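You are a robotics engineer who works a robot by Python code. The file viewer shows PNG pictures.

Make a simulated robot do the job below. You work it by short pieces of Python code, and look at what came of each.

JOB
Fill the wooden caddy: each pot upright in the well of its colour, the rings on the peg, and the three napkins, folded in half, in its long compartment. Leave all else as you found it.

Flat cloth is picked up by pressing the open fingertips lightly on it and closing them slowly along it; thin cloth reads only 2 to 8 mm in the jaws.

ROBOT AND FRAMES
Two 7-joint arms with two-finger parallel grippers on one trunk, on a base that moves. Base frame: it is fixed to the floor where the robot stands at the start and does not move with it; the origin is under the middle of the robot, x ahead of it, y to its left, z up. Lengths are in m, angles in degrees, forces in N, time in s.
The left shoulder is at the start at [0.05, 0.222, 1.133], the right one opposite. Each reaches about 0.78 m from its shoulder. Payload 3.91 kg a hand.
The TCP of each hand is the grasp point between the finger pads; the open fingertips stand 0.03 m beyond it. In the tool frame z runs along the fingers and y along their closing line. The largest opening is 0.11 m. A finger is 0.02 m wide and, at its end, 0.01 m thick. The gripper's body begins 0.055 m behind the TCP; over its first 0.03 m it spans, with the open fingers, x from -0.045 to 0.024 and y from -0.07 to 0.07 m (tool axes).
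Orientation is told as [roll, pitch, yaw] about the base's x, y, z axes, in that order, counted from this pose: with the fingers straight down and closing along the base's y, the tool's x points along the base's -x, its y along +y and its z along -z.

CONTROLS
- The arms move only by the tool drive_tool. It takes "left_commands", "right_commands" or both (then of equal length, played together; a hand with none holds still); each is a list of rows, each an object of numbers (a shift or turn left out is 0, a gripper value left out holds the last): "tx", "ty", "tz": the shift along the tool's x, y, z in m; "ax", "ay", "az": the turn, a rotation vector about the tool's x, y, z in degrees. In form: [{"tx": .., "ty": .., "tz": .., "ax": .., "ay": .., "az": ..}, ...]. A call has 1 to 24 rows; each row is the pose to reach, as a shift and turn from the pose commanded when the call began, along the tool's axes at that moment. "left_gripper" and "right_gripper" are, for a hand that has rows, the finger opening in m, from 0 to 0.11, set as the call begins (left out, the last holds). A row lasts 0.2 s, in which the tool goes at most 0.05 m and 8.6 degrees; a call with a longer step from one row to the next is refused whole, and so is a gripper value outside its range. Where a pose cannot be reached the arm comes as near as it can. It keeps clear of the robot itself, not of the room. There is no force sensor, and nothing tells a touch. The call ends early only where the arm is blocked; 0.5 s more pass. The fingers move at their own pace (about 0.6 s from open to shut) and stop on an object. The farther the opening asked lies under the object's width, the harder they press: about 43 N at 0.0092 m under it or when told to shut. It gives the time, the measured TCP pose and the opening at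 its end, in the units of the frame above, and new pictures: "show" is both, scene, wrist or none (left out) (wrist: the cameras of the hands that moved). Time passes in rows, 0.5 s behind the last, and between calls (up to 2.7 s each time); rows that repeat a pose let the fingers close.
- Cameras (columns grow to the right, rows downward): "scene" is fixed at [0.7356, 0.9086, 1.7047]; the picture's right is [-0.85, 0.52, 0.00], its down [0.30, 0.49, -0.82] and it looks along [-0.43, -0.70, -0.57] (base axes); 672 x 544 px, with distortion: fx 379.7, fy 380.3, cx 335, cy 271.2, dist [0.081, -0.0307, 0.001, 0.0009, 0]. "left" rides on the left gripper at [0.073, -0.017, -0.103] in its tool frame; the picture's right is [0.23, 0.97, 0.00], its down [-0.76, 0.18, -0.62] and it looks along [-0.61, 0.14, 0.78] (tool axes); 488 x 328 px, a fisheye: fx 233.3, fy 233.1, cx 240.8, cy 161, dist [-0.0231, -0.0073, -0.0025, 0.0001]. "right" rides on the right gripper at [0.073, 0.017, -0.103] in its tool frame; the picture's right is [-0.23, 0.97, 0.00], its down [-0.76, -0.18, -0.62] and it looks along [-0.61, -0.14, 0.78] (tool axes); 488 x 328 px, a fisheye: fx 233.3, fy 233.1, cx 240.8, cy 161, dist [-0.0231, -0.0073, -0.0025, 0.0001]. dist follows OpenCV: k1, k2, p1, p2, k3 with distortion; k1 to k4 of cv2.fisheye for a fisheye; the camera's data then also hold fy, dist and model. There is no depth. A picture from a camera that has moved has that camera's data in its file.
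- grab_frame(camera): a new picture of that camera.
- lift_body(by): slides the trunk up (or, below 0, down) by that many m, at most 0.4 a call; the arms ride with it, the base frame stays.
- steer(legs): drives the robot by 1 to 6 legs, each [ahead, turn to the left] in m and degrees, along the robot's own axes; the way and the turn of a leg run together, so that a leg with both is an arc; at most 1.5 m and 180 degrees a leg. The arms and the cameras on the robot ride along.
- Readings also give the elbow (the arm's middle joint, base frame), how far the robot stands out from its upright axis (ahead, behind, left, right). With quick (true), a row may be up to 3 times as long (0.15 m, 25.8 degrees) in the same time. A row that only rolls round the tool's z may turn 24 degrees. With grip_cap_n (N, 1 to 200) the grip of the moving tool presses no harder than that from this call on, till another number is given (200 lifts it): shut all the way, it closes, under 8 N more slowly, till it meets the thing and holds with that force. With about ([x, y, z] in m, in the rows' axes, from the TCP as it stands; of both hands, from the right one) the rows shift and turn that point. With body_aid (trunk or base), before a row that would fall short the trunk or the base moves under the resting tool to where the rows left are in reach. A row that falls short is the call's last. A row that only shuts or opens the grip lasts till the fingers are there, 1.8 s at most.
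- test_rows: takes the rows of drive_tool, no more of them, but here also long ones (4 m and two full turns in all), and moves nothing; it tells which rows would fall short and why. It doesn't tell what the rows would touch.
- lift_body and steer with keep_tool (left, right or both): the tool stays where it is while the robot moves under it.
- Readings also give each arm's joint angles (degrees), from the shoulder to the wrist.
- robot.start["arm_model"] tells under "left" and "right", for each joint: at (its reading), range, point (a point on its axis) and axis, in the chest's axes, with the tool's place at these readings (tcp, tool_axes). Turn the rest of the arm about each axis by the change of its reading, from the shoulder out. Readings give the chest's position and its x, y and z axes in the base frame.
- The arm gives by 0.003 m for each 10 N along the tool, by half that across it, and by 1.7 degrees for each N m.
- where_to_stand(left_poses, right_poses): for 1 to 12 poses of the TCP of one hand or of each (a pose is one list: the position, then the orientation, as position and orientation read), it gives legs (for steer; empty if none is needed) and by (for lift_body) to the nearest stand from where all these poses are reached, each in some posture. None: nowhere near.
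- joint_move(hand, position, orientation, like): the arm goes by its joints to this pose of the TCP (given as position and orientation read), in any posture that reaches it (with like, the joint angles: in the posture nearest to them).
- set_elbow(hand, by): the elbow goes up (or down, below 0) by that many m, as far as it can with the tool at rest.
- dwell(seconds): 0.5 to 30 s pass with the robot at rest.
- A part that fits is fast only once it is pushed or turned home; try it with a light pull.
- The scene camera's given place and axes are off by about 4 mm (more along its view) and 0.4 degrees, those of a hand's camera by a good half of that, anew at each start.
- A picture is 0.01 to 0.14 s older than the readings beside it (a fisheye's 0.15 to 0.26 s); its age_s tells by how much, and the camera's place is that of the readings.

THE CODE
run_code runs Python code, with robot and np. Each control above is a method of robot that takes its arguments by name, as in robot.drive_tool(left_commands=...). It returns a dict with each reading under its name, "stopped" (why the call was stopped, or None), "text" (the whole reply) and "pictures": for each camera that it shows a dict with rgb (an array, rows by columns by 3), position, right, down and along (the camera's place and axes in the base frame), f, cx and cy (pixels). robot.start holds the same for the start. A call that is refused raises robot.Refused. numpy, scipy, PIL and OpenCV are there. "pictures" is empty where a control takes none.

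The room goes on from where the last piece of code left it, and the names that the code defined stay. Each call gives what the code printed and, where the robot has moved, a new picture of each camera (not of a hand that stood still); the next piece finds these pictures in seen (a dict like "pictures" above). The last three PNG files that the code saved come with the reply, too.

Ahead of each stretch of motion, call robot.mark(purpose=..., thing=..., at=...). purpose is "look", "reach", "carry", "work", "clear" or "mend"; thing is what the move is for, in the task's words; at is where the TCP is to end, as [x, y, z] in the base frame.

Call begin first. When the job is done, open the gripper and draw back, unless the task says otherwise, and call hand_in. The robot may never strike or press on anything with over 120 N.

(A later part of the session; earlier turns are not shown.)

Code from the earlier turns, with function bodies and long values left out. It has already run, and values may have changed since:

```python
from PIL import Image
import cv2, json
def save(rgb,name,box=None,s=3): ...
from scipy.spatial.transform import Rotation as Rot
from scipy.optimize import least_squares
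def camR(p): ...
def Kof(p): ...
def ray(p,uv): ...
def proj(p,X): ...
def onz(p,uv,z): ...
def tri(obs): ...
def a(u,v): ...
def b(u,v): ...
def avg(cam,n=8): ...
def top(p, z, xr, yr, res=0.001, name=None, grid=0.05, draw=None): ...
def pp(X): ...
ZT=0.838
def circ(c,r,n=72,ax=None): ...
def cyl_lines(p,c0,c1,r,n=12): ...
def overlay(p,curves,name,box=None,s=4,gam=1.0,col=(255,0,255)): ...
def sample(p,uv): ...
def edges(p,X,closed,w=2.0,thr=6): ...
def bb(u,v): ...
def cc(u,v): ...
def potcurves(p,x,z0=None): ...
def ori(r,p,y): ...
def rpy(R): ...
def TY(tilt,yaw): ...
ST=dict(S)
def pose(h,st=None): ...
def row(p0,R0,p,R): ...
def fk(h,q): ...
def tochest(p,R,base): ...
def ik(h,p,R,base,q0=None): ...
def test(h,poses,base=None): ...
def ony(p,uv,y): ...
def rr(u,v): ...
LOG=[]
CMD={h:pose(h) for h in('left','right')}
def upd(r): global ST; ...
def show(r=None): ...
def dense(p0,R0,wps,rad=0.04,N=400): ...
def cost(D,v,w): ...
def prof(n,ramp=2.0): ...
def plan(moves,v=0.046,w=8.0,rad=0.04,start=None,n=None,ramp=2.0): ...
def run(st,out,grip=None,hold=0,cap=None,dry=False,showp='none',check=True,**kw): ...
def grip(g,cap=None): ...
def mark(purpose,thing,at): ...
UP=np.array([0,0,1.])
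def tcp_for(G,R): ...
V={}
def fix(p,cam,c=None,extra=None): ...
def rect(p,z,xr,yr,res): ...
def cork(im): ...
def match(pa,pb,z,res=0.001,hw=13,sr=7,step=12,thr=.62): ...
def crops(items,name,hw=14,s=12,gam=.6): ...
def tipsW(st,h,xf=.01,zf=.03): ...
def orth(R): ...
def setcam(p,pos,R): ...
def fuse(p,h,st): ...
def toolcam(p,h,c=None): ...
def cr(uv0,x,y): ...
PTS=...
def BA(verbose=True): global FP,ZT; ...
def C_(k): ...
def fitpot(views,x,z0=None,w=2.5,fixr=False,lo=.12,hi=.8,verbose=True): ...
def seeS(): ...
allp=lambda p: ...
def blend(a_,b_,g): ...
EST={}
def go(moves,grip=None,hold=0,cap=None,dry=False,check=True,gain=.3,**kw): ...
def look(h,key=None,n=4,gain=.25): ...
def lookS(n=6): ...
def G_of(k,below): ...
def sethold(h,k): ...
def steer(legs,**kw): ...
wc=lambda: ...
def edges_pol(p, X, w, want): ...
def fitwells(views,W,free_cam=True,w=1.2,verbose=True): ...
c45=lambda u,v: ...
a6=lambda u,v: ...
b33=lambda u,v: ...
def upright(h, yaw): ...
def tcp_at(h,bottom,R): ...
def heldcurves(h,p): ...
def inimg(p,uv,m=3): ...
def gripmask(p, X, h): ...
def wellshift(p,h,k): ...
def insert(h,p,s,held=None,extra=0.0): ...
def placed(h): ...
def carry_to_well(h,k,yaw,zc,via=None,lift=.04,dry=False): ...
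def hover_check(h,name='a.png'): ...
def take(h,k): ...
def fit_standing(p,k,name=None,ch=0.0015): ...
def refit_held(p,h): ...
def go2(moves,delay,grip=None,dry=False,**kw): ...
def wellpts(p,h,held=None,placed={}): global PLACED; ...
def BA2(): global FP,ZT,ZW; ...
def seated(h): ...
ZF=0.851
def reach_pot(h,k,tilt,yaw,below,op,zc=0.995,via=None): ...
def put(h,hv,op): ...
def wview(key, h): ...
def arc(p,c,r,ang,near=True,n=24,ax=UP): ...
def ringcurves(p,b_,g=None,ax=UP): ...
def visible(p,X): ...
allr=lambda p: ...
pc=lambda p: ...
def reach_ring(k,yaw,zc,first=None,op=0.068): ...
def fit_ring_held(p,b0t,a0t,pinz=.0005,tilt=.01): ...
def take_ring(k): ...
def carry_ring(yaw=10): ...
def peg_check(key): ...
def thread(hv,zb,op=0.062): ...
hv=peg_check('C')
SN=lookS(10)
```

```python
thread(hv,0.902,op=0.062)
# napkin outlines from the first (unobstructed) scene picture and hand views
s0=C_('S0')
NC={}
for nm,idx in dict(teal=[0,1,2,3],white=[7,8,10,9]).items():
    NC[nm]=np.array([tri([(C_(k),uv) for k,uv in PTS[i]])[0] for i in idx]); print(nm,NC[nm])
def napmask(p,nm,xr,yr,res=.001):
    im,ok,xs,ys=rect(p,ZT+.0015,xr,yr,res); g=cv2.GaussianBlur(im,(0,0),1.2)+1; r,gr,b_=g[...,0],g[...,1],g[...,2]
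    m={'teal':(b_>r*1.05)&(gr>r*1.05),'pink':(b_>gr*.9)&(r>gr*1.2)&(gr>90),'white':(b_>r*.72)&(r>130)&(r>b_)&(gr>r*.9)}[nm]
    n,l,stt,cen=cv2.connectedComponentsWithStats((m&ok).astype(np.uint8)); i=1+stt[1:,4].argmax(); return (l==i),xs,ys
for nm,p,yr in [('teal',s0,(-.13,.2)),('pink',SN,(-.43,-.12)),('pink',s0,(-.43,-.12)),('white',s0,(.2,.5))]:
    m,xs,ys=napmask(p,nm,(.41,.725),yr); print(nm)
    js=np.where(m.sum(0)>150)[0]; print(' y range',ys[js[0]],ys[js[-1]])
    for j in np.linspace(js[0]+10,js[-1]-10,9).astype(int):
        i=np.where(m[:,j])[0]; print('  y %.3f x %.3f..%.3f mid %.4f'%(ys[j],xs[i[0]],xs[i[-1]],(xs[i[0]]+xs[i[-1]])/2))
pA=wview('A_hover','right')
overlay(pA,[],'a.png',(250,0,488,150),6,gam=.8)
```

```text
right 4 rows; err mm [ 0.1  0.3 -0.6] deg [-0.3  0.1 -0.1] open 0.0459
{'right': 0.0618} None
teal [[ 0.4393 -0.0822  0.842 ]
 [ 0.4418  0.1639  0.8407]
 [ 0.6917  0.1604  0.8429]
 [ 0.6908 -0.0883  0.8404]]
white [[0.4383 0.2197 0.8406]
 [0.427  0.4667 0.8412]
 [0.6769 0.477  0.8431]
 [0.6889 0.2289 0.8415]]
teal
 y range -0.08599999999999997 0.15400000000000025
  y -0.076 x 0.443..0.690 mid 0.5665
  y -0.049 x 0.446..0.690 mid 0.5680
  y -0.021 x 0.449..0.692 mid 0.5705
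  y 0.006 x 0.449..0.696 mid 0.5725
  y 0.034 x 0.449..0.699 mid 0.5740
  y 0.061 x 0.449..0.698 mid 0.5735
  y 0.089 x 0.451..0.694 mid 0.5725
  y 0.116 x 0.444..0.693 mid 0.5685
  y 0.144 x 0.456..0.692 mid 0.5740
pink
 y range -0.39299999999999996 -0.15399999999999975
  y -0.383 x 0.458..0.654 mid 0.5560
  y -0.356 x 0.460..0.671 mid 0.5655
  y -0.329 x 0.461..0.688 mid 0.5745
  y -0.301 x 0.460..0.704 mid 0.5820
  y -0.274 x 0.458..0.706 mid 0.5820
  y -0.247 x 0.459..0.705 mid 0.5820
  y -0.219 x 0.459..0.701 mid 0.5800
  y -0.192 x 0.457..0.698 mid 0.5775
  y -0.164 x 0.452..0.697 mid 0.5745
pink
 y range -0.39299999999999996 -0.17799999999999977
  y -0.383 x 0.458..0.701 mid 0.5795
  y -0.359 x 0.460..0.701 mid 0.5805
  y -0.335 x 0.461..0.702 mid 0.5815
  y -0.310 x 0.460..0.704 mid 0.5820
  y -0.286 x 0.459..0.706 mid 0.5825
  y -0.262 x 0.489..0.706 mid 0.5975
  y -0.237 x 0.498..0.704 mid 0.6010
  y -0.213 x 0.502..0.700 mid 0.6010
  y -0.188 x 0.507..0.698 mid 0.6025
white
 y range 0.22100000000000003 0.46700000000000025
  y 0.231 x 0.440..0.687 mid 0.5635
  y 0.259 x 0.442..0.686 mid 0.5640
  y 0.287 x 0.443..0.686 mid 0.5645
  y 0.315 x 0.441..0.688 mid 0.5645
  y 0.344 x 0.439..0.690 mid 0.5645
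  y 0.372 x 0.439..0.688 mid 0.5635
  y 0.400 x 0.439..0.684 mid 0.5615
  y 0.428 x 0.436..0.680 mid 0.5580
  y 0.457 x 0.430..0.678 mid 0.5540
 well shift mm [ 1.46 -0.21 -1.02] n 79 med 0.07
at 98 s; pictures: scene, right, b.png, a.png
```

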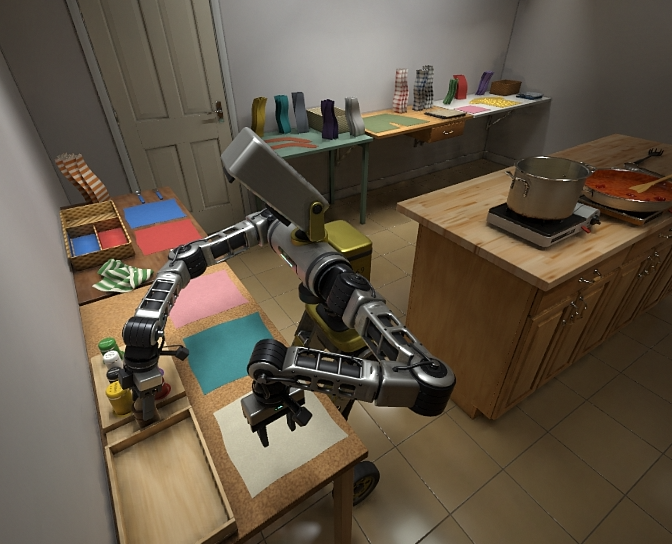

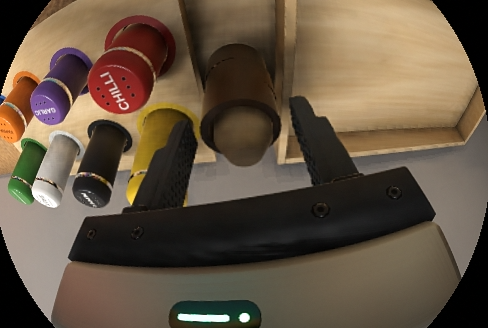

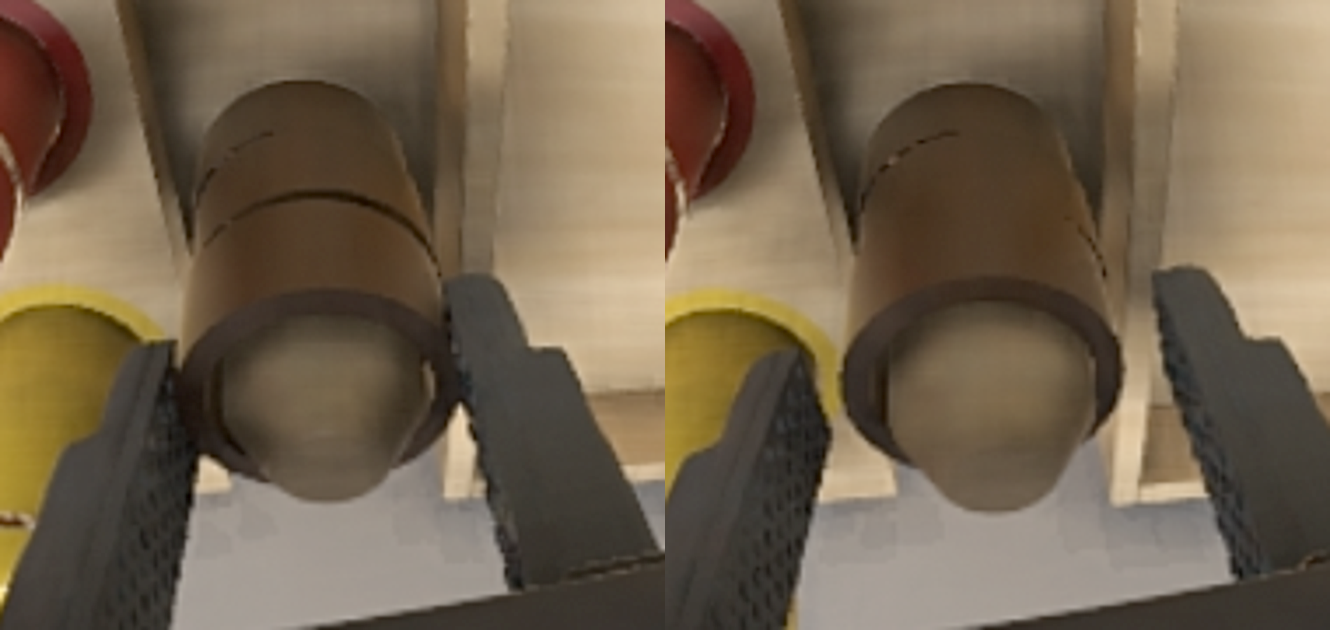

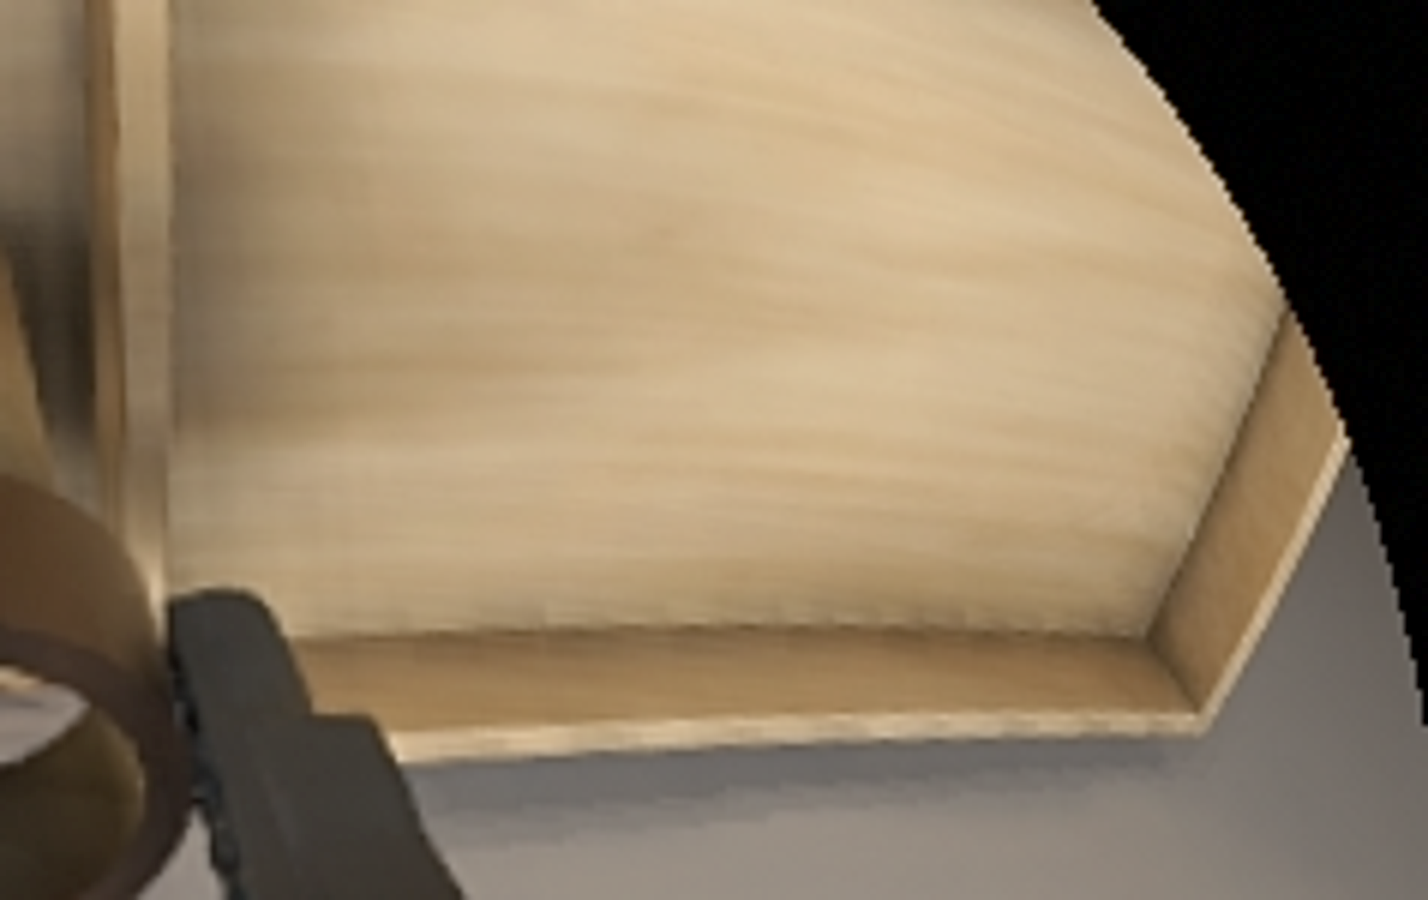

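```python
p3=C_('L3'); a6A=lambda u,v: np.array([250+(u+.5)/6-.5,(v+.5)/6-.5])
print('far-left inner top',*tri([(p3,c45(1114,562)),(pA,a6A(1197,709))]))
print('far-left floor',*tri([(p3,c45(1094,503)),(pA,a6A(1148,640))]))
print('far floor edge',onz(pA,[a6A(400,636),a6A(800,626),a6A(1148,640)],ZF))
print('far top inner',onz(pA,[a6A(420,734),a6A(800,716),a6A(1197,709)],.879))
print('near top inner',onz(p3,[c45(165,120),c45(400,82),c45(700,65),c45(1000,93),c45(1268,152)],.879))
print('wall base',onz(C_('S0'),[a(222,880),a(255,1100),a(160,500)],ZT))
Rz=lambda d: Rot.from_euler('z',d,degrees=True).as_matrix()
Ry=lambda d: Rot.from_euler('y',d,degrees=True).as_matrix()
Rx=lambda d: Rot.from_euler('x',d,degrees=True).as_matrix()
HS=0.09; LEAN={'left':0.,'right':0.}
def hands(c,psi=1.7,tau=0.,hs=None):
    # c: midpoint between the two hands' fingertips; psi: turn of the fold line; tau: forward tilt of the fingers
    hs=HS if hs is None else hs; F=Rz(psi)@Ry(-tau); o={}
    for h,sg in(('left',1),('right',-1)):
        R=F@Rx(-sg*LEAN[h])@ori(0,0,-90); o[h]=(np.array(c,float)+F@[0,sg*hs,0]-0.03*R[:,2],R)
    return o
q0={'left':ST['left_joint angles'],'right':[80,10,-85,100,-112,88,-20]}
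def ev(nm,B,c,psi=1.7,tau=0):
    s=nm+' '+str(B)
    for h,(p,R) in hands(c,psi,tau).items():
        q,e,m,el=ik(h,p,R,B,q0[h]); s+='\n    %s %s err %.1f margin %.0f'%(h,q.round(),e,m)
    print(s)
ev('teal',(0.278,0.097,-.6),(0.571,0.038,ZT)); ev('teal up',(0.278,0.097,-.6),(0.571,0.038,1.0))
for B in[(0.25,0.093,17),(0.25,0.093,21)]:
    ev('lay0',B,(0.885,0.361,0.965),tau=35); ev('lay1',B,(0.77,0.361,0.86),tau=35); ev('white',B,(0.561,0.346,ZT)); ev('white up',B,(0.561,0.346,1.0))
ev('pink',(0.25,0.093,-22),(0.58,-0.273,ZT)); ev('pink',(0.25,0.093,-26),(0.58,-0.273,ZT));ev('pink up',(0.25,0.093,-22),(0.58,-0.273,1.0))
```

```text
far-left inner top [0.8995 0.5076 0.8847] [array([-0.1, -0.7]), array([0.2, 0.7])]
far-left floor [0.902  0.5132 0.8541] [array([-0.1, -0.3]), array([0.1, 0.3])]
far floor edge [[0.9113 0.2755 0.851 ]
 [0.9075 0.3792 0.851 ]
 [0.9038 0.5173 0.851 ]]
far top inner [[0.913  0.2719 0.879 ]
 [0.9098 0.3643 0.879 ]
 [0.9032 0.5159 0.879 ]]
near top inner [[0.7401 0.2148 0.879 ]
 [0.7386 0.2697 0.879 ]
 [0.7366 0.3375 0.879 ]
 [0.7359 0.4146 0.879 ]
 [0.7324 0.5101 0.879 ]]
wall base [[ 0.9281  0.1866  0.8403]
 [ 0.9251  0.3293  0.8403]
 [ 0.9369 -0.1693  0.8403]]
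teal (0.278, 0.097, -0.6)
    left [  85.   22. -101.  123.   79.  -82.   15.] err 0.0 margin 21
    right [  72.   48.  -89.  133. -107.   89.   -7.] err 0.0 margin 11
teal up (0.278, 0.097, -0.6)
    left [115.  23. -95. 122. 113. -82.   9.] err 0.0 margin 22
    right [ 97.  47. -77. 132. -74. 100.  -5.] err 0.0 margin 12
lay0 (0.25, 0.093, 17)
    left [ 95.  23. -98.  55.  86. -54. -71.] err 0.0 margin 46
    right [  90.   -1.  -88.   51. -124.   79.  -20.] err 0.0 margin 22
lay1 (0.25, 0.093, 17)
    left [  86.   44. -102.   91.   62.  -47.  -45.] err 0.0 margin 45
    right [  78.    4.  -93.   79. -136.   86.    4.] err 0.0 margin 27
white (0.25, 0.093, 17)
    left [  93.   57. -108.  114.   85.  -75.  -48.] err 0.0 margin 30
    right [  72.    4.  -85.   97. -108.   95.   16.] err 0.0 margin 20
white up (0.25, 0.093, 17)
    left [112.  57. -99. 113. 104. -94. -50.] err 0.0 margin 21
    right [ 96.   3. -79.  96. -83. 100.  19.] err 0.0 margin 15
lay0 (0.25, 0.093, 21)
    left [ 94.  15. -97.  46.  89. -54. -76.] err 0.0 margin 38
    right [  90.    6.  -87.   59. -125.   81.  -17.] err 0.0 margin 29
lay1 (0.25, 0.093, 21)
    left [  86.   38. -101.   87.   64.  -47.  -48.] err 0.0 margin 46
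    right [  78.    9.  -92.   84. -136.   88.    7.] err 0.0 margin 27
white (0.25, 0.093, 21)
    left [  92.   51. -107.  110.   86.  -75.  -49.] err 0.0 margin 34
    right [  71.    9.  -85.  100. -108.   95.   19.] err 0.0 margin 20
white up (0.25, 0.093, 21)
    left [110.  51. -98. 109. 104. -93. -52.] err 0.0 margin 22
    right [ 96.   8. -79. 100. -82. 100.  22.] err 0.0 margin 15
pink (0.25, 0.093, -22)
    left [ 84. -11. -97.  68.  86. -82.  13.] err 0.0 margin 12
    right [ 75.  54. -83.  90. -99.  85. -78.] err 0.0 margin 30
pink (0.25, 0.093, -26)
    left [  87.   -6. -101.   73.   91.  -79.   17.] err 0.0 margin 17
    right [ 76.  47. -83.  86. -99.  86. -79.] err 0.0 margin 29
pink up (0.25, 0.093, -22)
    left [106. -11. -93.  67. 107. -90.  11.] err 0.0 margin 12
    right [ 99.  54. -86.  89. -85. 101. -77.] err 0.0 margin 14
at 98 s; pictures: none, as the robot has not moved
```

```python
def approach_moves(c,psi,press=0.0005):
    return hands([c[0],c[1],ZT-press],psi,0)
Ht=approach_moves((0.569,0.0385),0)
t,R=EST['right']
mv={'right':[(np.r_[t[:2]+[-.003,0],1.0],R),(np.r_[Ht['right'][0][:2]+[.02,0],0.985],TY(0,-80)),(Ht['right'][0]+0.04*UP,Ht['right'][1]),Ht['right']],
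    'left':[(Ht['left'][0]+[0,0.03,0.06],Ht['left'][1]),(Ht['left'][0]+0.03*UP,Ht['left'][1]),Ht['left']]}
st,out=plan(mv,start=EST,rad=.04,ramp=2.5)
run(st,out,dry=True)
for a_,b_ in zip(out['left'],out['right']): print(a_[0],b_[0],rpy(b_[1]).round())
```

```text
17 rows: every row is in reach
[0.5985 0.4525 1.0073] [0.8205 0.1765 0.9544] [  0. -15.  10.]
[0.5967 0.4347 1.0026] [0.8171 0.1747 0.9865] [  0. -15.   9.]
[0.5942 0.41   0.9961] [0.7972 0.1556 0.9986] [  1. -14.   1.]
[0.5918 0.3853 0.9896] [0.7774 0.1358 0.9973] [  2. -13.  -6.]
[0.5893 0.3606 0.9831] [0.7575 0.1161 0.996 ] [  3. -11. -14.]
[0.5868 0.3358 0.9766] [0.7377 0.0963 0.9947] [  3. -10. -22.]
[0.5843 0.3111 0.97  ] [0.7178 0.0766 0.9934] [  3.  -8. -30.]
[0.5818 0.2864 0.9635] [0.6979 0.0568 0.9921] [  3.  -7. -38.]
[0.5794 0.2617 0.957 ] [0.6781 0.0371 0.9908] [  3.  -6. -45.]
[0.5769 0.237  0.9505] [0.6582 0.0173 0.9895] [  3.  -4. -53.]
[0.5744 0.2123 0.944 ] [ 0.6384 -0.0024  0.9882] [  2.  -3. -61.]
[0.5719 0.1876 0.9375] [ 0.6185 -0.0222  0.9869] [  1.  -2. -69.]
[0.5697 0.1634 0.9293] [ 0.5989 -0.0409  0.9826] [  1.  -1. -76.]
[0.569  0.1428 0.9141] [ 0.5811 -0.0513  0.9545] [  0.  -0. -84.]
[0.569  0.1293 0.8928] [ 0.5704 -0.0515  0.9105] [  0.  -0. -89.]
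[0.569  0.1285 0.8762] [ 0.569  -0.0515  0.8811] [  0.   0. -90.]
[0.569  0.1285 0.8698] [ 0.569  -0.0515  0.8698] [  0.   0. -90.]
at 98 s; pictures: scene
```

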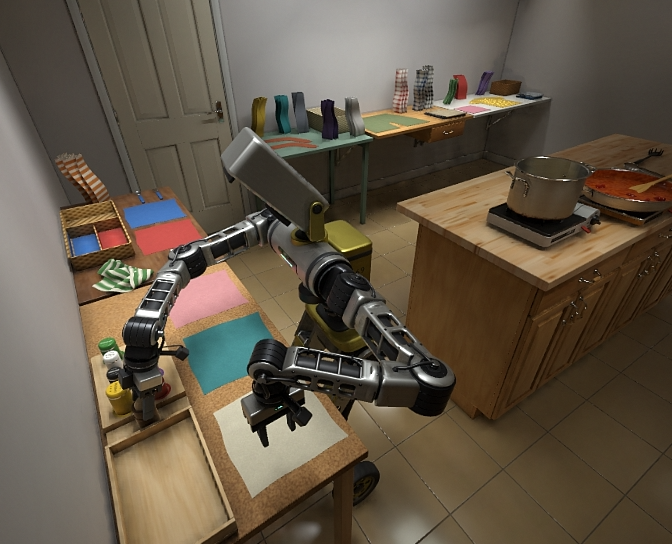

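```python
hov={h:(p+0.022*UP,R) for h,(p,R) in Ht.items()}
mv={'right':[(np.r_[t[:2]+[-.003,0],1.002],R),(np.r_[Ht['right'][0][:2]+[.02,0],0.975],TY(0,-82)),hov['right']],
    'left':[(Ht['left'][0]+[0,0.03,0.07],Ht['left'][1]),hov['left']]}
mark('reach','teal napkin',hov['right'][0])
go(mv,rad=.04,ramp=2.5,grip={'left':0.048})
show()
pl=look('left','teal_hovL',gain=0); pr=look('right','teal_hovR',gain=0)
Image.fromarray(np.hstack([top(p,ZT+.002,(0.40,0.74),(-0.14,0.22),0.0005) for p in(pl,pr)])).save('a.png')
```

```text
right 17 rows; err mm [ 0.3  1.6 -0.2] deg [-0.1 -0.1  0.2] open 0.0618
left 17 rows; err mm [ 0.3 -0.4 -1.2] deg [0.1 0.  0.1] open 0.0484
left [0.5693, 0.1281, 0.8906] [0.0, 0.1, -89.9] open 0.0484 q [96.5, 20.2, -107.7, 123.8, 86.4, -73.8, 13.9] elb [0.6158, 0.399, 1.1629]
right [0.5693, -0.0499, 0.8916] [0.1, -0.1, -89.8] open 0.0618 q [73.3, 48.1, -85.7, 135.1, -103.8, 92.2, -4.4] elb [0.5285, -0.3342, 1.0772]
t 101.7 base [0.2781, 0.0967, -0.6] chest [0.2777, 0.0983, 1.1367] stopped None
at 102 s; pictures: scene, right, left, a.png
```

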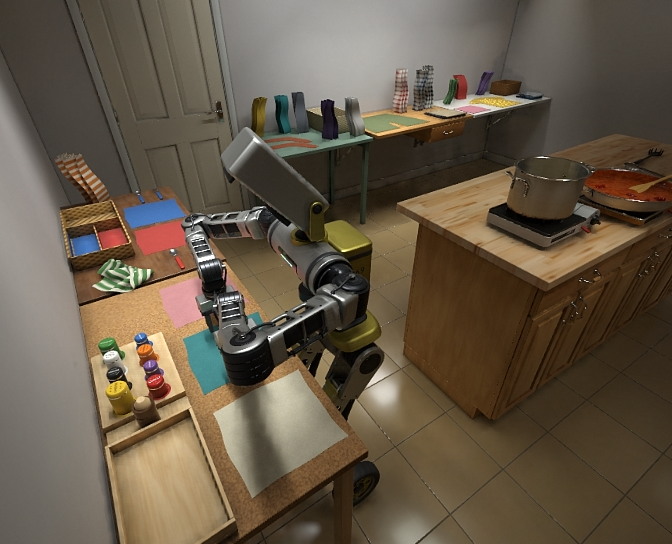

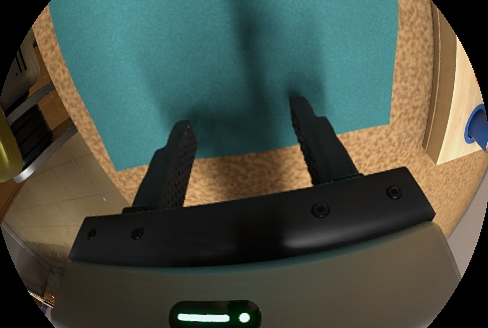

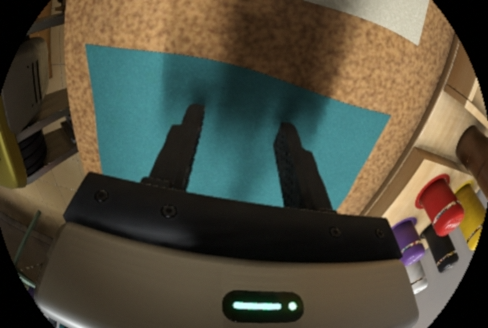

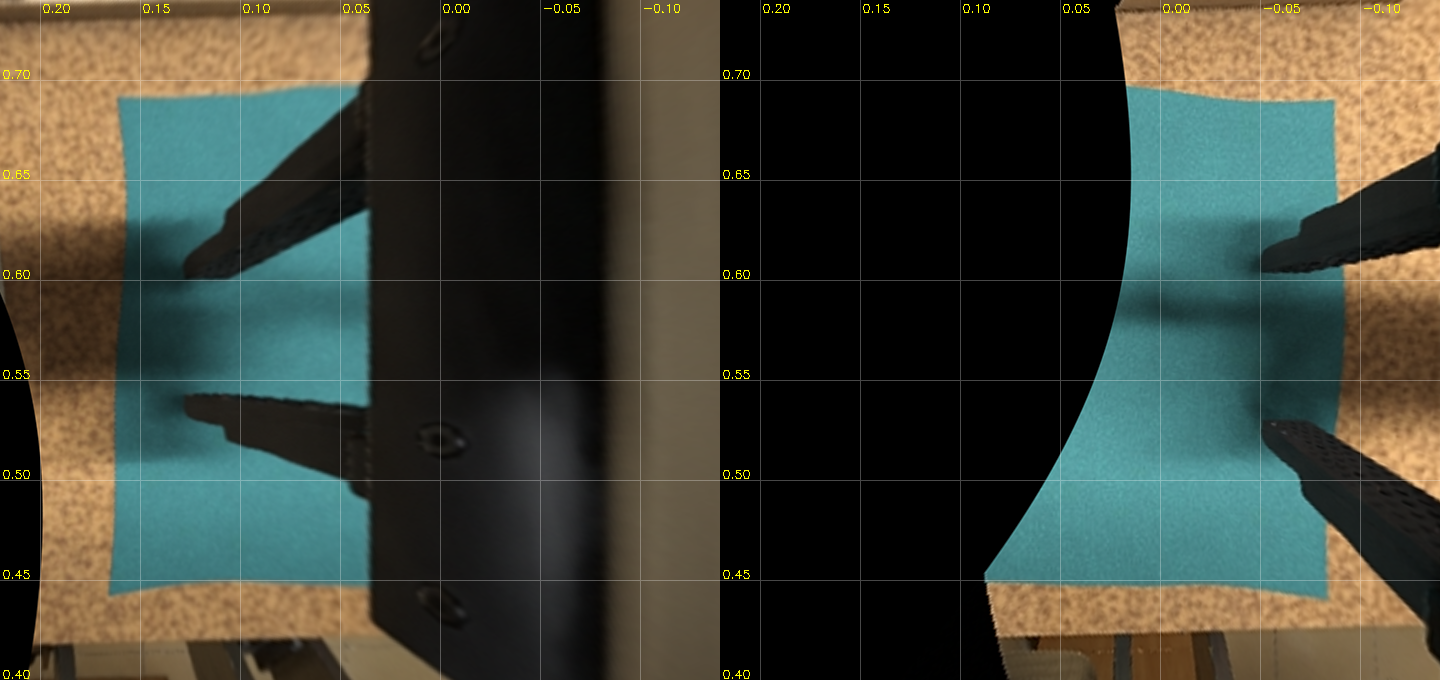

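```python
Ht=approach_moves((0.569,0.0385),-0.7)
mark('reach','teal napkin',Ht['right'][0])
go({h:[Ht[h]] for h in Ht},n=3,grip={'right':0.048},gain=0)
print(ST['left_position'],ST['right_position'])
```

```text
left 3 rows; err mm [0.3 0.1 2.5] deg [ 0. -0. -0.] open 0.0482
right 3 rows; err mm [ 1.1 -1.3  0.8] deg [-0.2 -0.1 -0.1] open 0.0501
[0.5704, 0.1286, 0.8723] [0.569, -0.0528, 0.8706]
at 103 s; pictures: scene, right, left
```

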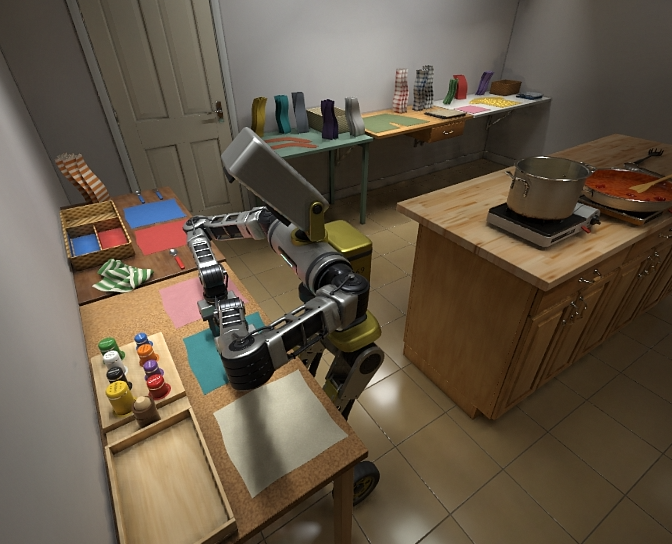

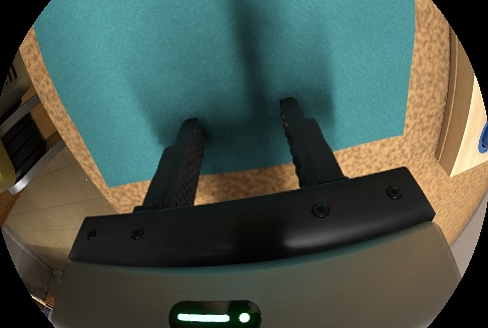

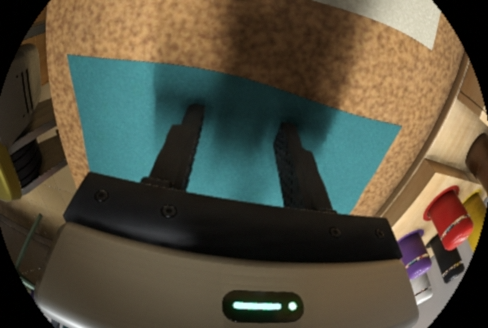

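```python
show()
print(fk('left',ST['left_joint angles'])[0]-fk('left',[96.5, 20.2, -107.7, 123.8, 86.4, -73.8, 13.9])[0],fk('right',ST['right_joint angles'])[0]-fk('right',[73.3, 48.1, -85.7, 135.1, -103.8, 92.2, -4.4])[0])
def camheight(p,refs):
    # shift of this view that best aligns its cork texture with calibrated views
    s=np.zeros(3)
    for it_ in range(2):
        q=dict(p); q['position']=p['position']+s; ms=[]
        for r_ in refs:
            m=match(r_,q,ZT,sr=5,step=9); ms+=list(m)
        ms=np.array(ms); d=ray(q,ms[:,2:4])
        r=least_squares(lambda y:((q['position']+y+d*((ZT-q['position'][2]-y[2])/d[:,2])[:,None])[:,:2]-ms[:,4:6]).ravel()*1000,np.zeros(3),loss='cauchy',f_scale=.6); s=s+r.x
    print(' n',len(ms),'shift mm',(s*1000).round(1)); return s
REF=[C_(k) for k in('S0','L0','L1','R1','R2','L2')]
for h in('left','right'):
    p=look(h,'teal_press'+h,gain=0); print(h,p['tcp'],p['age_s']); camheight(p,REF)
```

```text
left [0.5704, 0.1286, 0.8723] [0.0, 0.0, -90.7] open 0.0482 q [94.0, 19.8, -109.8, 122.6, 83.1, -72.4, 13.1] elb [0.6169, 0.3989, 1.1506]
right [0.569, -0.0528, 0.8706] [0.1, -0.2, -90.8] open 0.0501 q [70.5, 48.3, -87.8, 134.1, -108.0, 90.2, -4.4] elb [0.5226, -0.3371, 1.0673]
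t 102.8 base [0.2781, 0.0967, -0.6] chest [0.2776, 0.0983, 1.1368] stopped None
[ 0.0012  0.0004 -0.0206] [-0.0007 -0.0011 -0.0218]
left [0.5709 0.1287 0.8717] 0.19
 n 264 shift mm [ 1.2 -0.8 -0.7]
right [ 0.5689 -0.0526  0.8711] 0.199
 n 397 shift mm [1.1 0.8 0.2]
at 103 s; pictures: none, as the robot has not moved
```

```python
mark('work','teal napkin',Ht['right'][0])
out={h:[(EST[h][0]-0.0008*UP,EST[h][1])]*6 for h in Ht}
r=run({h:EST[h] for h in Ht},out,grip={'left':0,'right':0},cap=7.5)
for h in Ht: EST[h]=CMD[h]
pl=look('left','teal_pinL',gain=0); pr=look('right','teal_pinR',gain=0)
Image.fromarray(np.hstack([overlay(p,[],None,(70,0,420,220),2.2,gam=.7) for p in(pl,pr)])).save('a.png')
```

```text
left 6 rows; err mm [ 1.2 -1.2  2.4] deg [-0.  -0.2 -0.1] open 0.0001
right 6 rows; err mm [ 1.4 -1.2  1.5] deg [ 0.1 -0.1 -0. ] open 0.002
at 109 s; pictures: scene, right, left, a.png
```

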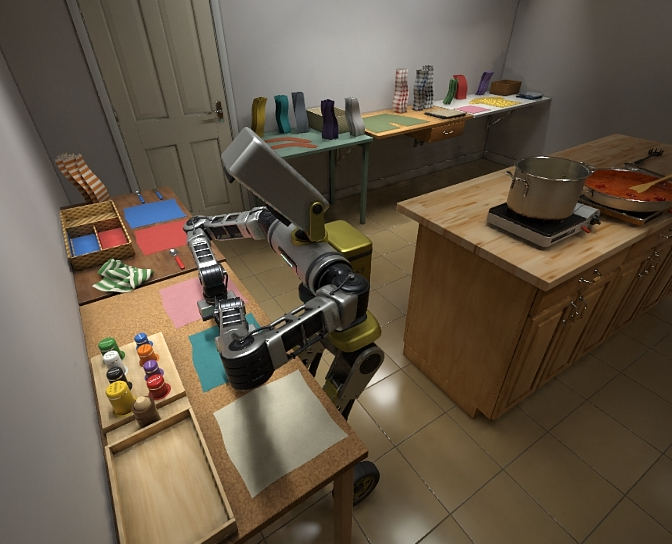

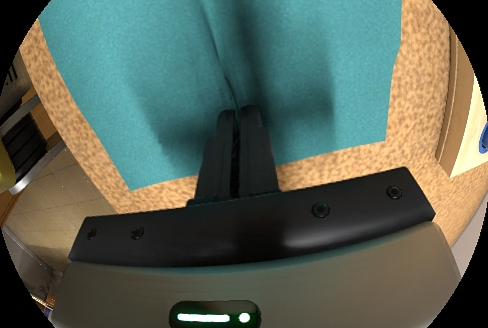

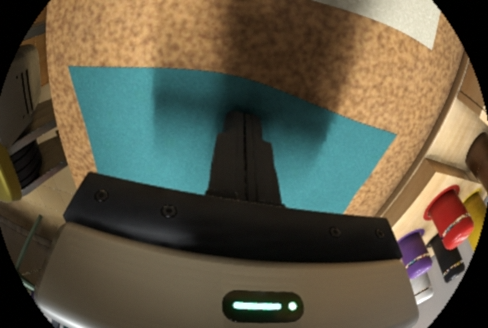

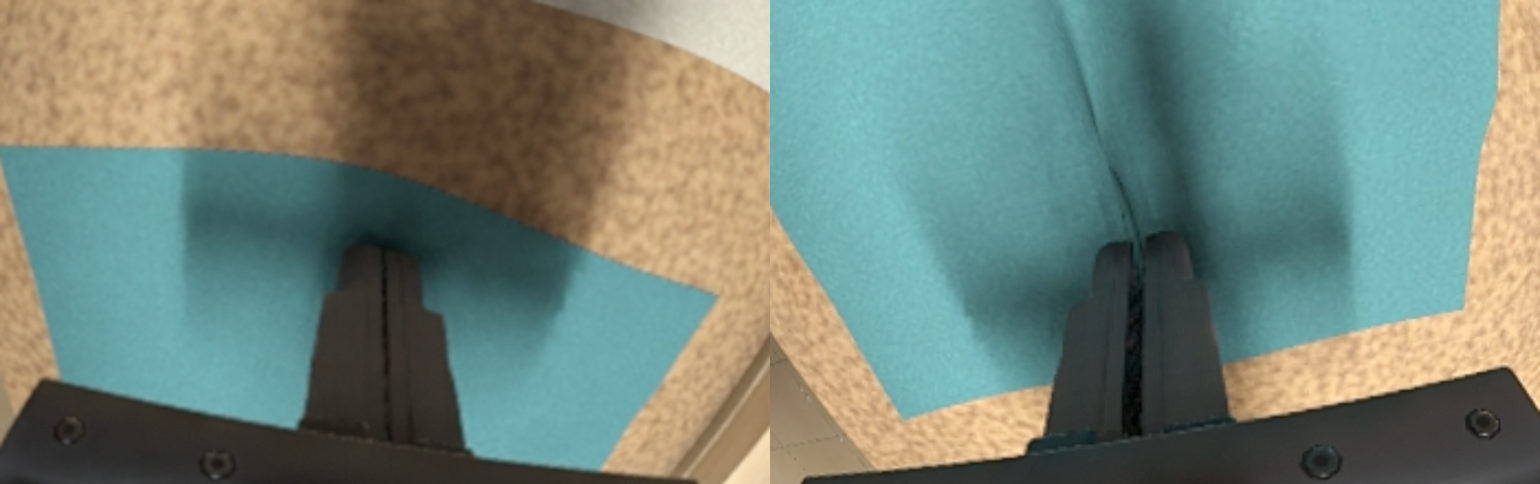

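```python
show()
print(fk('left',ST['left_joint angles'])[0]-fk('left',[96.5, 20.2, -107.7, 123.8, 86.4, -73.8, 13.9])[0],fk('right',ST['right_joint angles'])[0]-fk('right',[73.3, 48.1, -85.7, 135.1, -103.8, 92.2, -4.4])[0])
for p in(pl,pr): print(p['tcp']); camheight(p,REF)
for k,h in(('teal_hovL','left'),('teal_hovR','right')): p=fix(V[k],h); print(p['tcp']); camheight(p,REF)
Image.fromarray(np.hstack([top(p,ZT+.001,(0.40,0.74),(-0.14,0.22),0.0005) for p in(pl,pr)])).save('a.png')
Image.fromarray(np.hstack([overlay(p,[],None,(190,60,300,170),6.5,gam=.45) for p in(pl,pr)])).save('b.png')
print(LOG[-1])
```

```text
left [0.5713, 0.1273, 0.8714] [0.2, 0.0, -90.8] open 0.0001 q [94.1, 19.6, -109.9, 122.7, 82.9, -72.5, 13.3] elb [0.6173, 0.396, 1.1505]
right [0.5693, -0.0527, 0.8705] [0.1, 0.1, -90.7] open 0.002 q [70.4, 48.4, -87.7, 134.0, -107.9, 90.0, -4.6] elb [0.5244, -0.3373, 1.0658]
t 108.9 base [0.2781, 0.0967, -0.6] chest [0.2775, 0.0984, 1.1367] stopped None
[ 0.001   0.0003 -0.0206] [-0.0005 -0.001  -0.022 ]
[0.5708 0.1279 0.8709]
 n 247 shift mm [ 0.7 -0.1  0.1]
[ 0.5692 -0.0522  0.8707]
 n 398 shift mm [0.9 0.6 0.1]
[0.5697 0.1284 0.8911]
 n 300 shift mm [ 0.5 -1.3  0.5]
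[ 0.5698 -0.0498  0.8922]
 n 455 shift mm [ 0.4 -1.1  0.4]
t: 108.9
left_position: [0.5713, 0.1273, 0.8714]
left_orientation: [0.2, 0.0, -90.8]
left_opening: 0.0001
left_joint angles: [94.1, 19.6, -109.9, 122.7, 82.9, -72.5, 13.3]
left_elbow: [0.6173, 0.396, 1.1505]
right_position: [0.5693, -0.0527, 0.8705]
right_orientation: [0.1, 0.1, -90.7]
right_opening: 0.002
right_joint angles: [70.4, 48.4, -87.7, 134.0, -107.9, 90.0, -4.6]
right_elbow: [0.5244, -0.3373, 1.0658]
left joints allow a turn about the tool's z of: [180.0, -160.0]
right joints allow a turn about the tool's z of: [180.0, -170.0]
trunk travel left (down, up): [-0.38, 0.103]
robot x, y, heading: [0.2781, 0.0967, -0.6]
stands out: [0.391, 0.293, 0.367, 0.491]
chest position: [0.2775, 0.0984, 1.1367]
chest axes: [[0.9999, -0.0117, 0.0003], [0.0117, 0.9999, -0.0001], [-0.0003, 0.0001, 1.0]]
at 109 s; pictures: a.png, b.png
```

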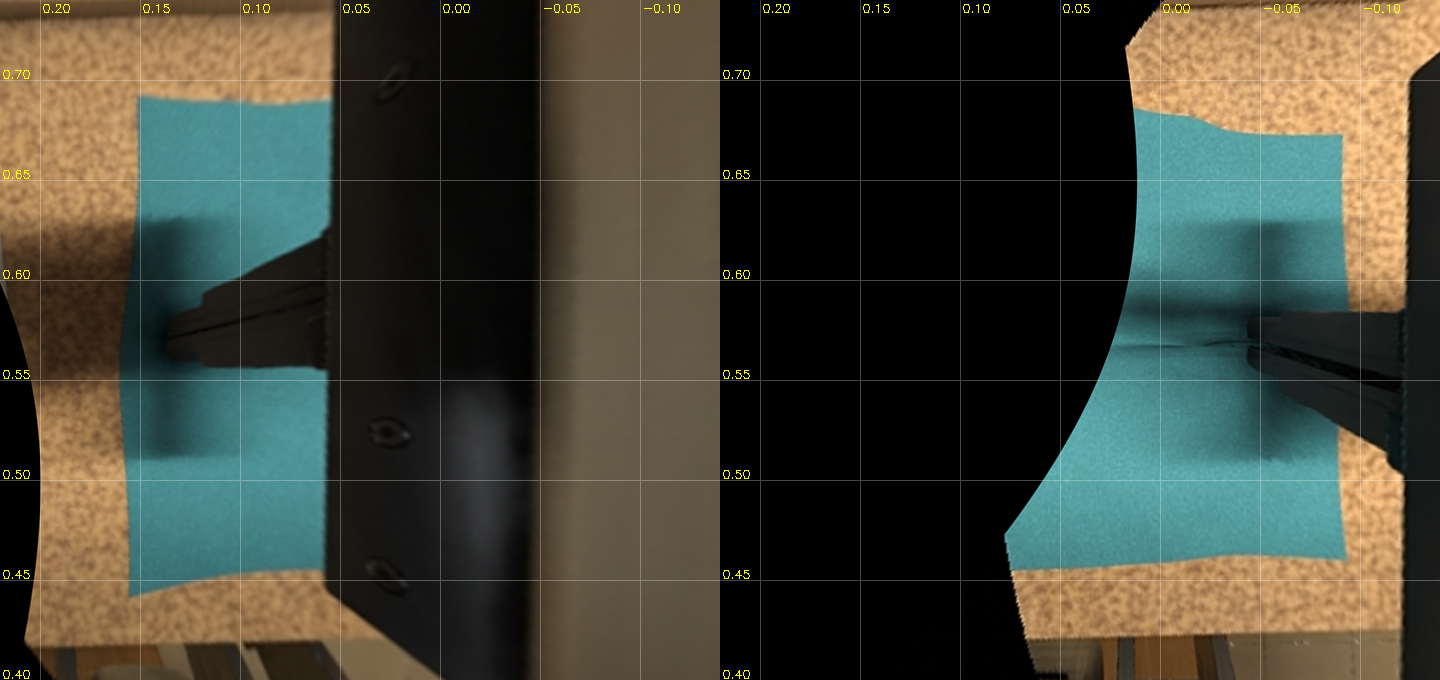

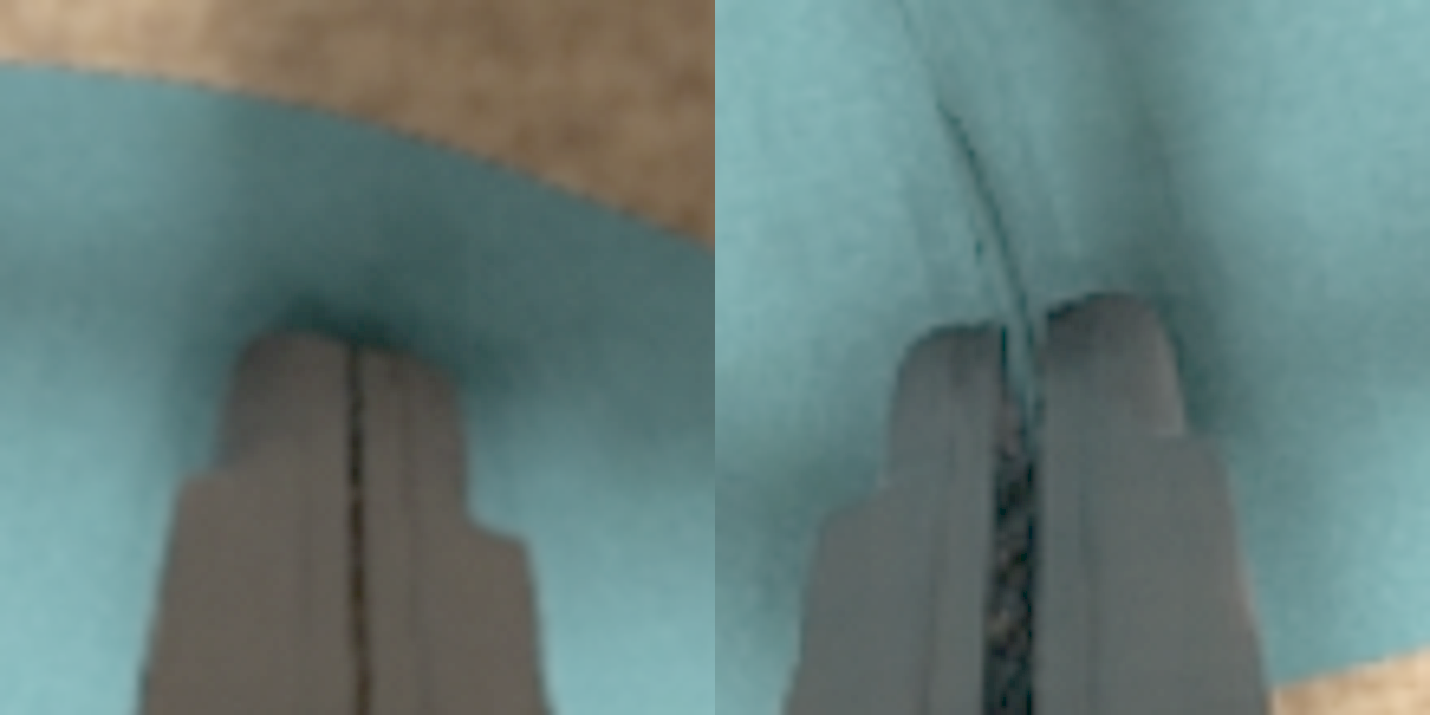

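```python
tL,RL=EST['left']
tgt=tL+[-0.001,-0.005,0.0012]
mark('mend','teal napkin',tgt)
run({'left':EST['left']},{'left':[(tL+[0,-.001,.008],RL)]}); EST['left']=CMD['left']
run({'left':EST['left']},{'left':[(tgt+[0,.002,.007],RL),(tgt+[0,0,.005],RL),(tgt+[0,0,.002],RL),(tgt,RL)]},grip={'left':0.052},cap=15); EST['left']=CMD['left']
print(fk('left',ST['left_joint angles'])[0]-fk('left',[96.5, 20.2, -107.7, 123.8, 86.4, -73.8, 13.9])[0],ST['left_position'],ST['t'])
grip({'left':0},cap=15)
print(fk('left',ST['left_joint angles'])[0]-fk('left',[96.5, 20.2, -107.7, 123.8, 86.4, -73.8, 13.9])[0],ST['left_position'],ST['t'])
pl=look('left','teal_pinL2',gain=0); pr=look('right','teal_pinR2',gain=0)
Image.fromarray(np.hstack([top(p,ZT+.001,(0.40,0.74),(-0.14,0.22),0.0005) for p in(pl,pr)])).save('a.png')
Image.fromarray(np.hstack([overlay(p,[],None,(190,60,300,170),6.5,gam=.45) for p in(pl,pr)])).save('b.png')
```

```text
left 1 rows; err mm [-1.1  0.5 -0.5] deg [-0.  -0.1 -0.1] open 0.0001
left 4 rows; err mm [-0.1 -0.6  1.5] deg [ 0.1 -0.  -0.2] open 0.0515
[-0.0002 -0.0042 -0.0205] [0.569, 0.1229, 0.8717] 110.5
{'left': 0.0021} None
[-0.0008 -0.0037 -0.0208] [0.5688, 0.1231, 0.8713] 114.5
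at 115 s; pictures: scene, left, a.png, b.png
```

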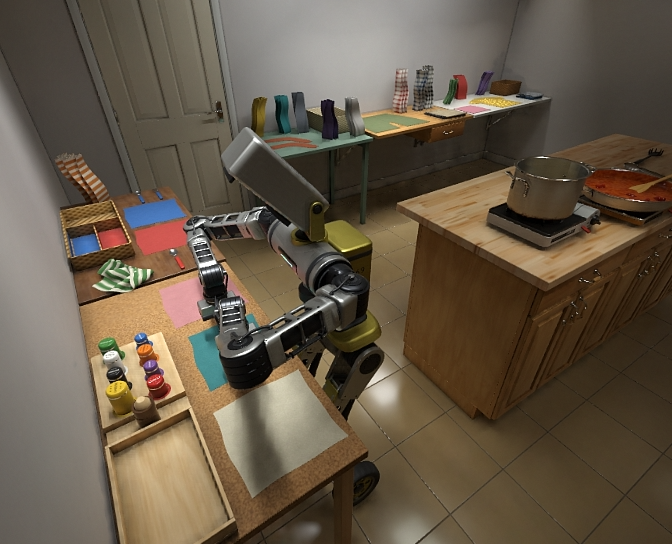

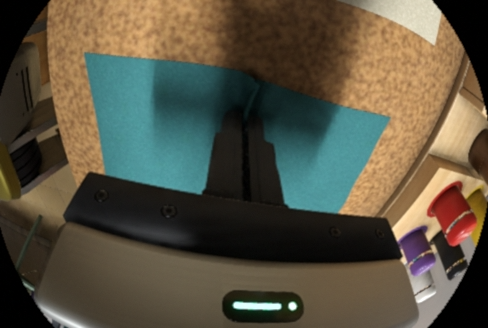

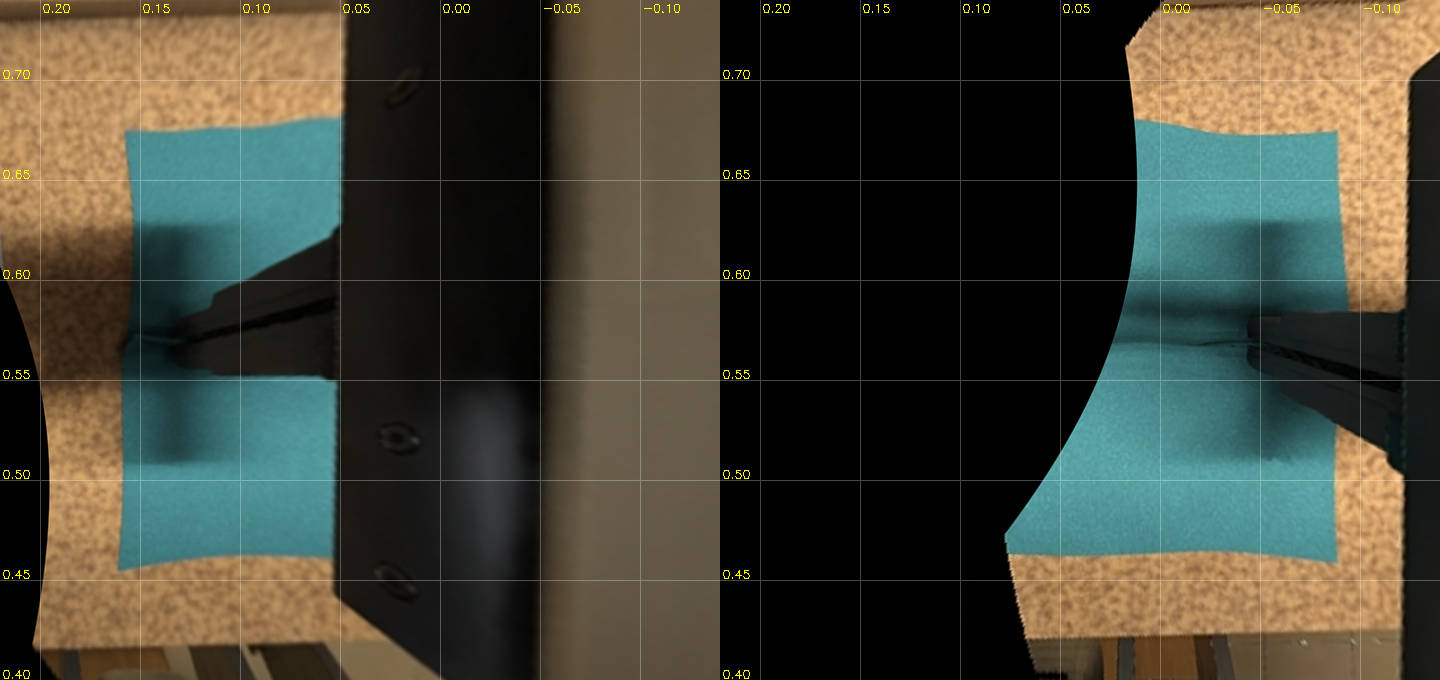

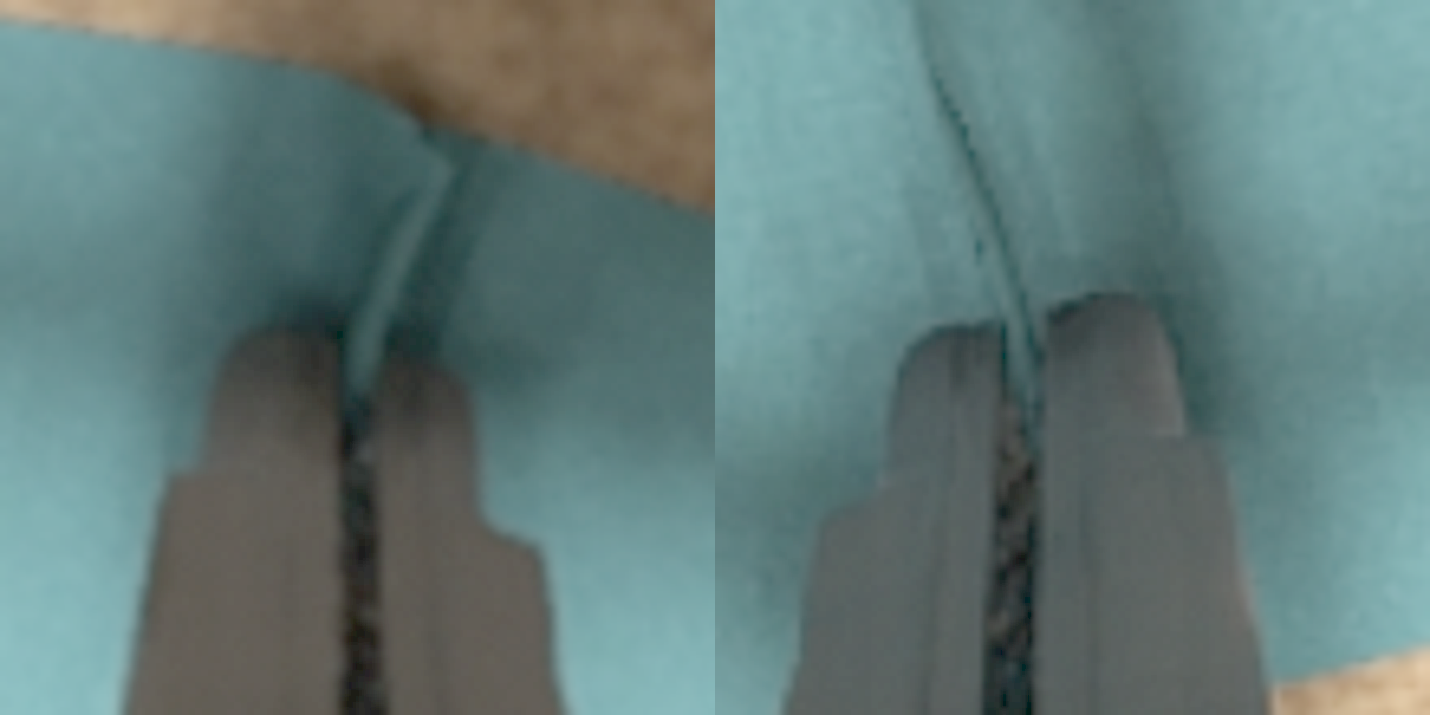

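```python
def tip(P): return P[0]+0.03*P[1][:,2]
def frame_now():
    a_,b_=tip(EST['left']),tip(EST['right']); d=a_-b_; psi=np.degrees(np.arctan2(-d[0],d[1]))
    z=Rz(-psi)@(EST['left'][1][:,2]+EST['right'][1][:,2]); return (a_+b_)/2,psi,np.degrees(np.arctan2(z[0],-z[2])),np.linalg.norm(d)/2
def both(wps,v=0.042,w=7.5,rad=.04,ramp=2.0,n=None,rows=None,hs=None):
    c,psi,tau,hs0=frame_now(); hs=hs0 if hs is None else hs
    Fm=lambda psi,tau: Rz(psi)@Ry(-tau); F0=Fm(psi,tau)
    if rows is None:
        D=dense(c,F0,[(np.array(x[0],float),Fm(x[1],x[2])) for x in wps],rad); Rr=Rot.from_rotvec(D[:,3:]).as_matrix()@F0
        step=np.zeros(len(D)-1)
        for h in EST:
            P=D[:,:3]+Rr@(F0.T@(EST[h][0]-c)); step=np.maximum(step,np.linalg.norm(np.diff(P,axis=0),axis=1)/v)
        Cs=np.r_[0,np.cumsum(np.maximum(step,np.diff(cost(D,v,w))))]
        if n is None:
            n=1
            while prof(n,ramp)[1]*Cs[-1]>1: n+=1
        f=prof(n,ramp)[0]; Dn=np.stack([np.interp(f*Cs[-1],Cs,D[:,k]) for k in range(6)],1)
        fr=[(d[:3],Rot.from_rotvec(d[3:]).as_matrix()@F0) for d in Dn]
    else: fr=[(np.array(x[0],float),Fm(x[1],x[2])) for x in rows]
    return {h:[(cc_+F@F0.T@(EST[h][0]-c),F@F0.T@EST[h][1]) for cc_,F in fr] for h in('left','right')}
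def run2(out,gain=.25,**kw):
    r=run({h:EST[h] for h in out},out,**kw)
    if r is None: return
    for h in out: EST[h]=pose(h) if r['stopped'] else blend(CMD[h],pose(h),gain)
    if r['stopped']: raise Exception(r['text'])
c,psi,tau,hs=frame_now(); print(c,psi,tau,hs)
out=both([(c+[0.01,0,0.145],psi,0)],v=.032)
mark('work','teal napkin',out['right'][-1][0])
run2(out,cap=25,grip={'left':0,'right':0})
def pics(tag):
    pl=look('left',tag+'L',gain=0); pr=look('right',tag+'R',gain=0); ps=lookS(4); V[tag+'S']=ps
    Image.fromarray(np.hstack([overlay(p,[],None,(40,0,448,230),1.9,gam=.7) for p in(pl,pr)])).save('a.png')
    overlay(ps,[],'b.png',(80,270,370,544),4.5,gam=.8); return pl,pr,ps
pl,pr,ps=pics('teal_up')
```

```text
[0.5685 0.036  0.8396] -0.3926016272150868 8.441665277286488e-17 0.08749739455308153
left 7 rows; err mm [ 0.4 -0.8 -1.8] deg [ 0.1  0.1 -0.2] open 0.0019
right 7 rows; err mm [0.8 0.3 0. ] deg [-0.2  0.  -0.2] open 0.002
at 118 s; pictures: scene, right, left, a.png, b.png
```

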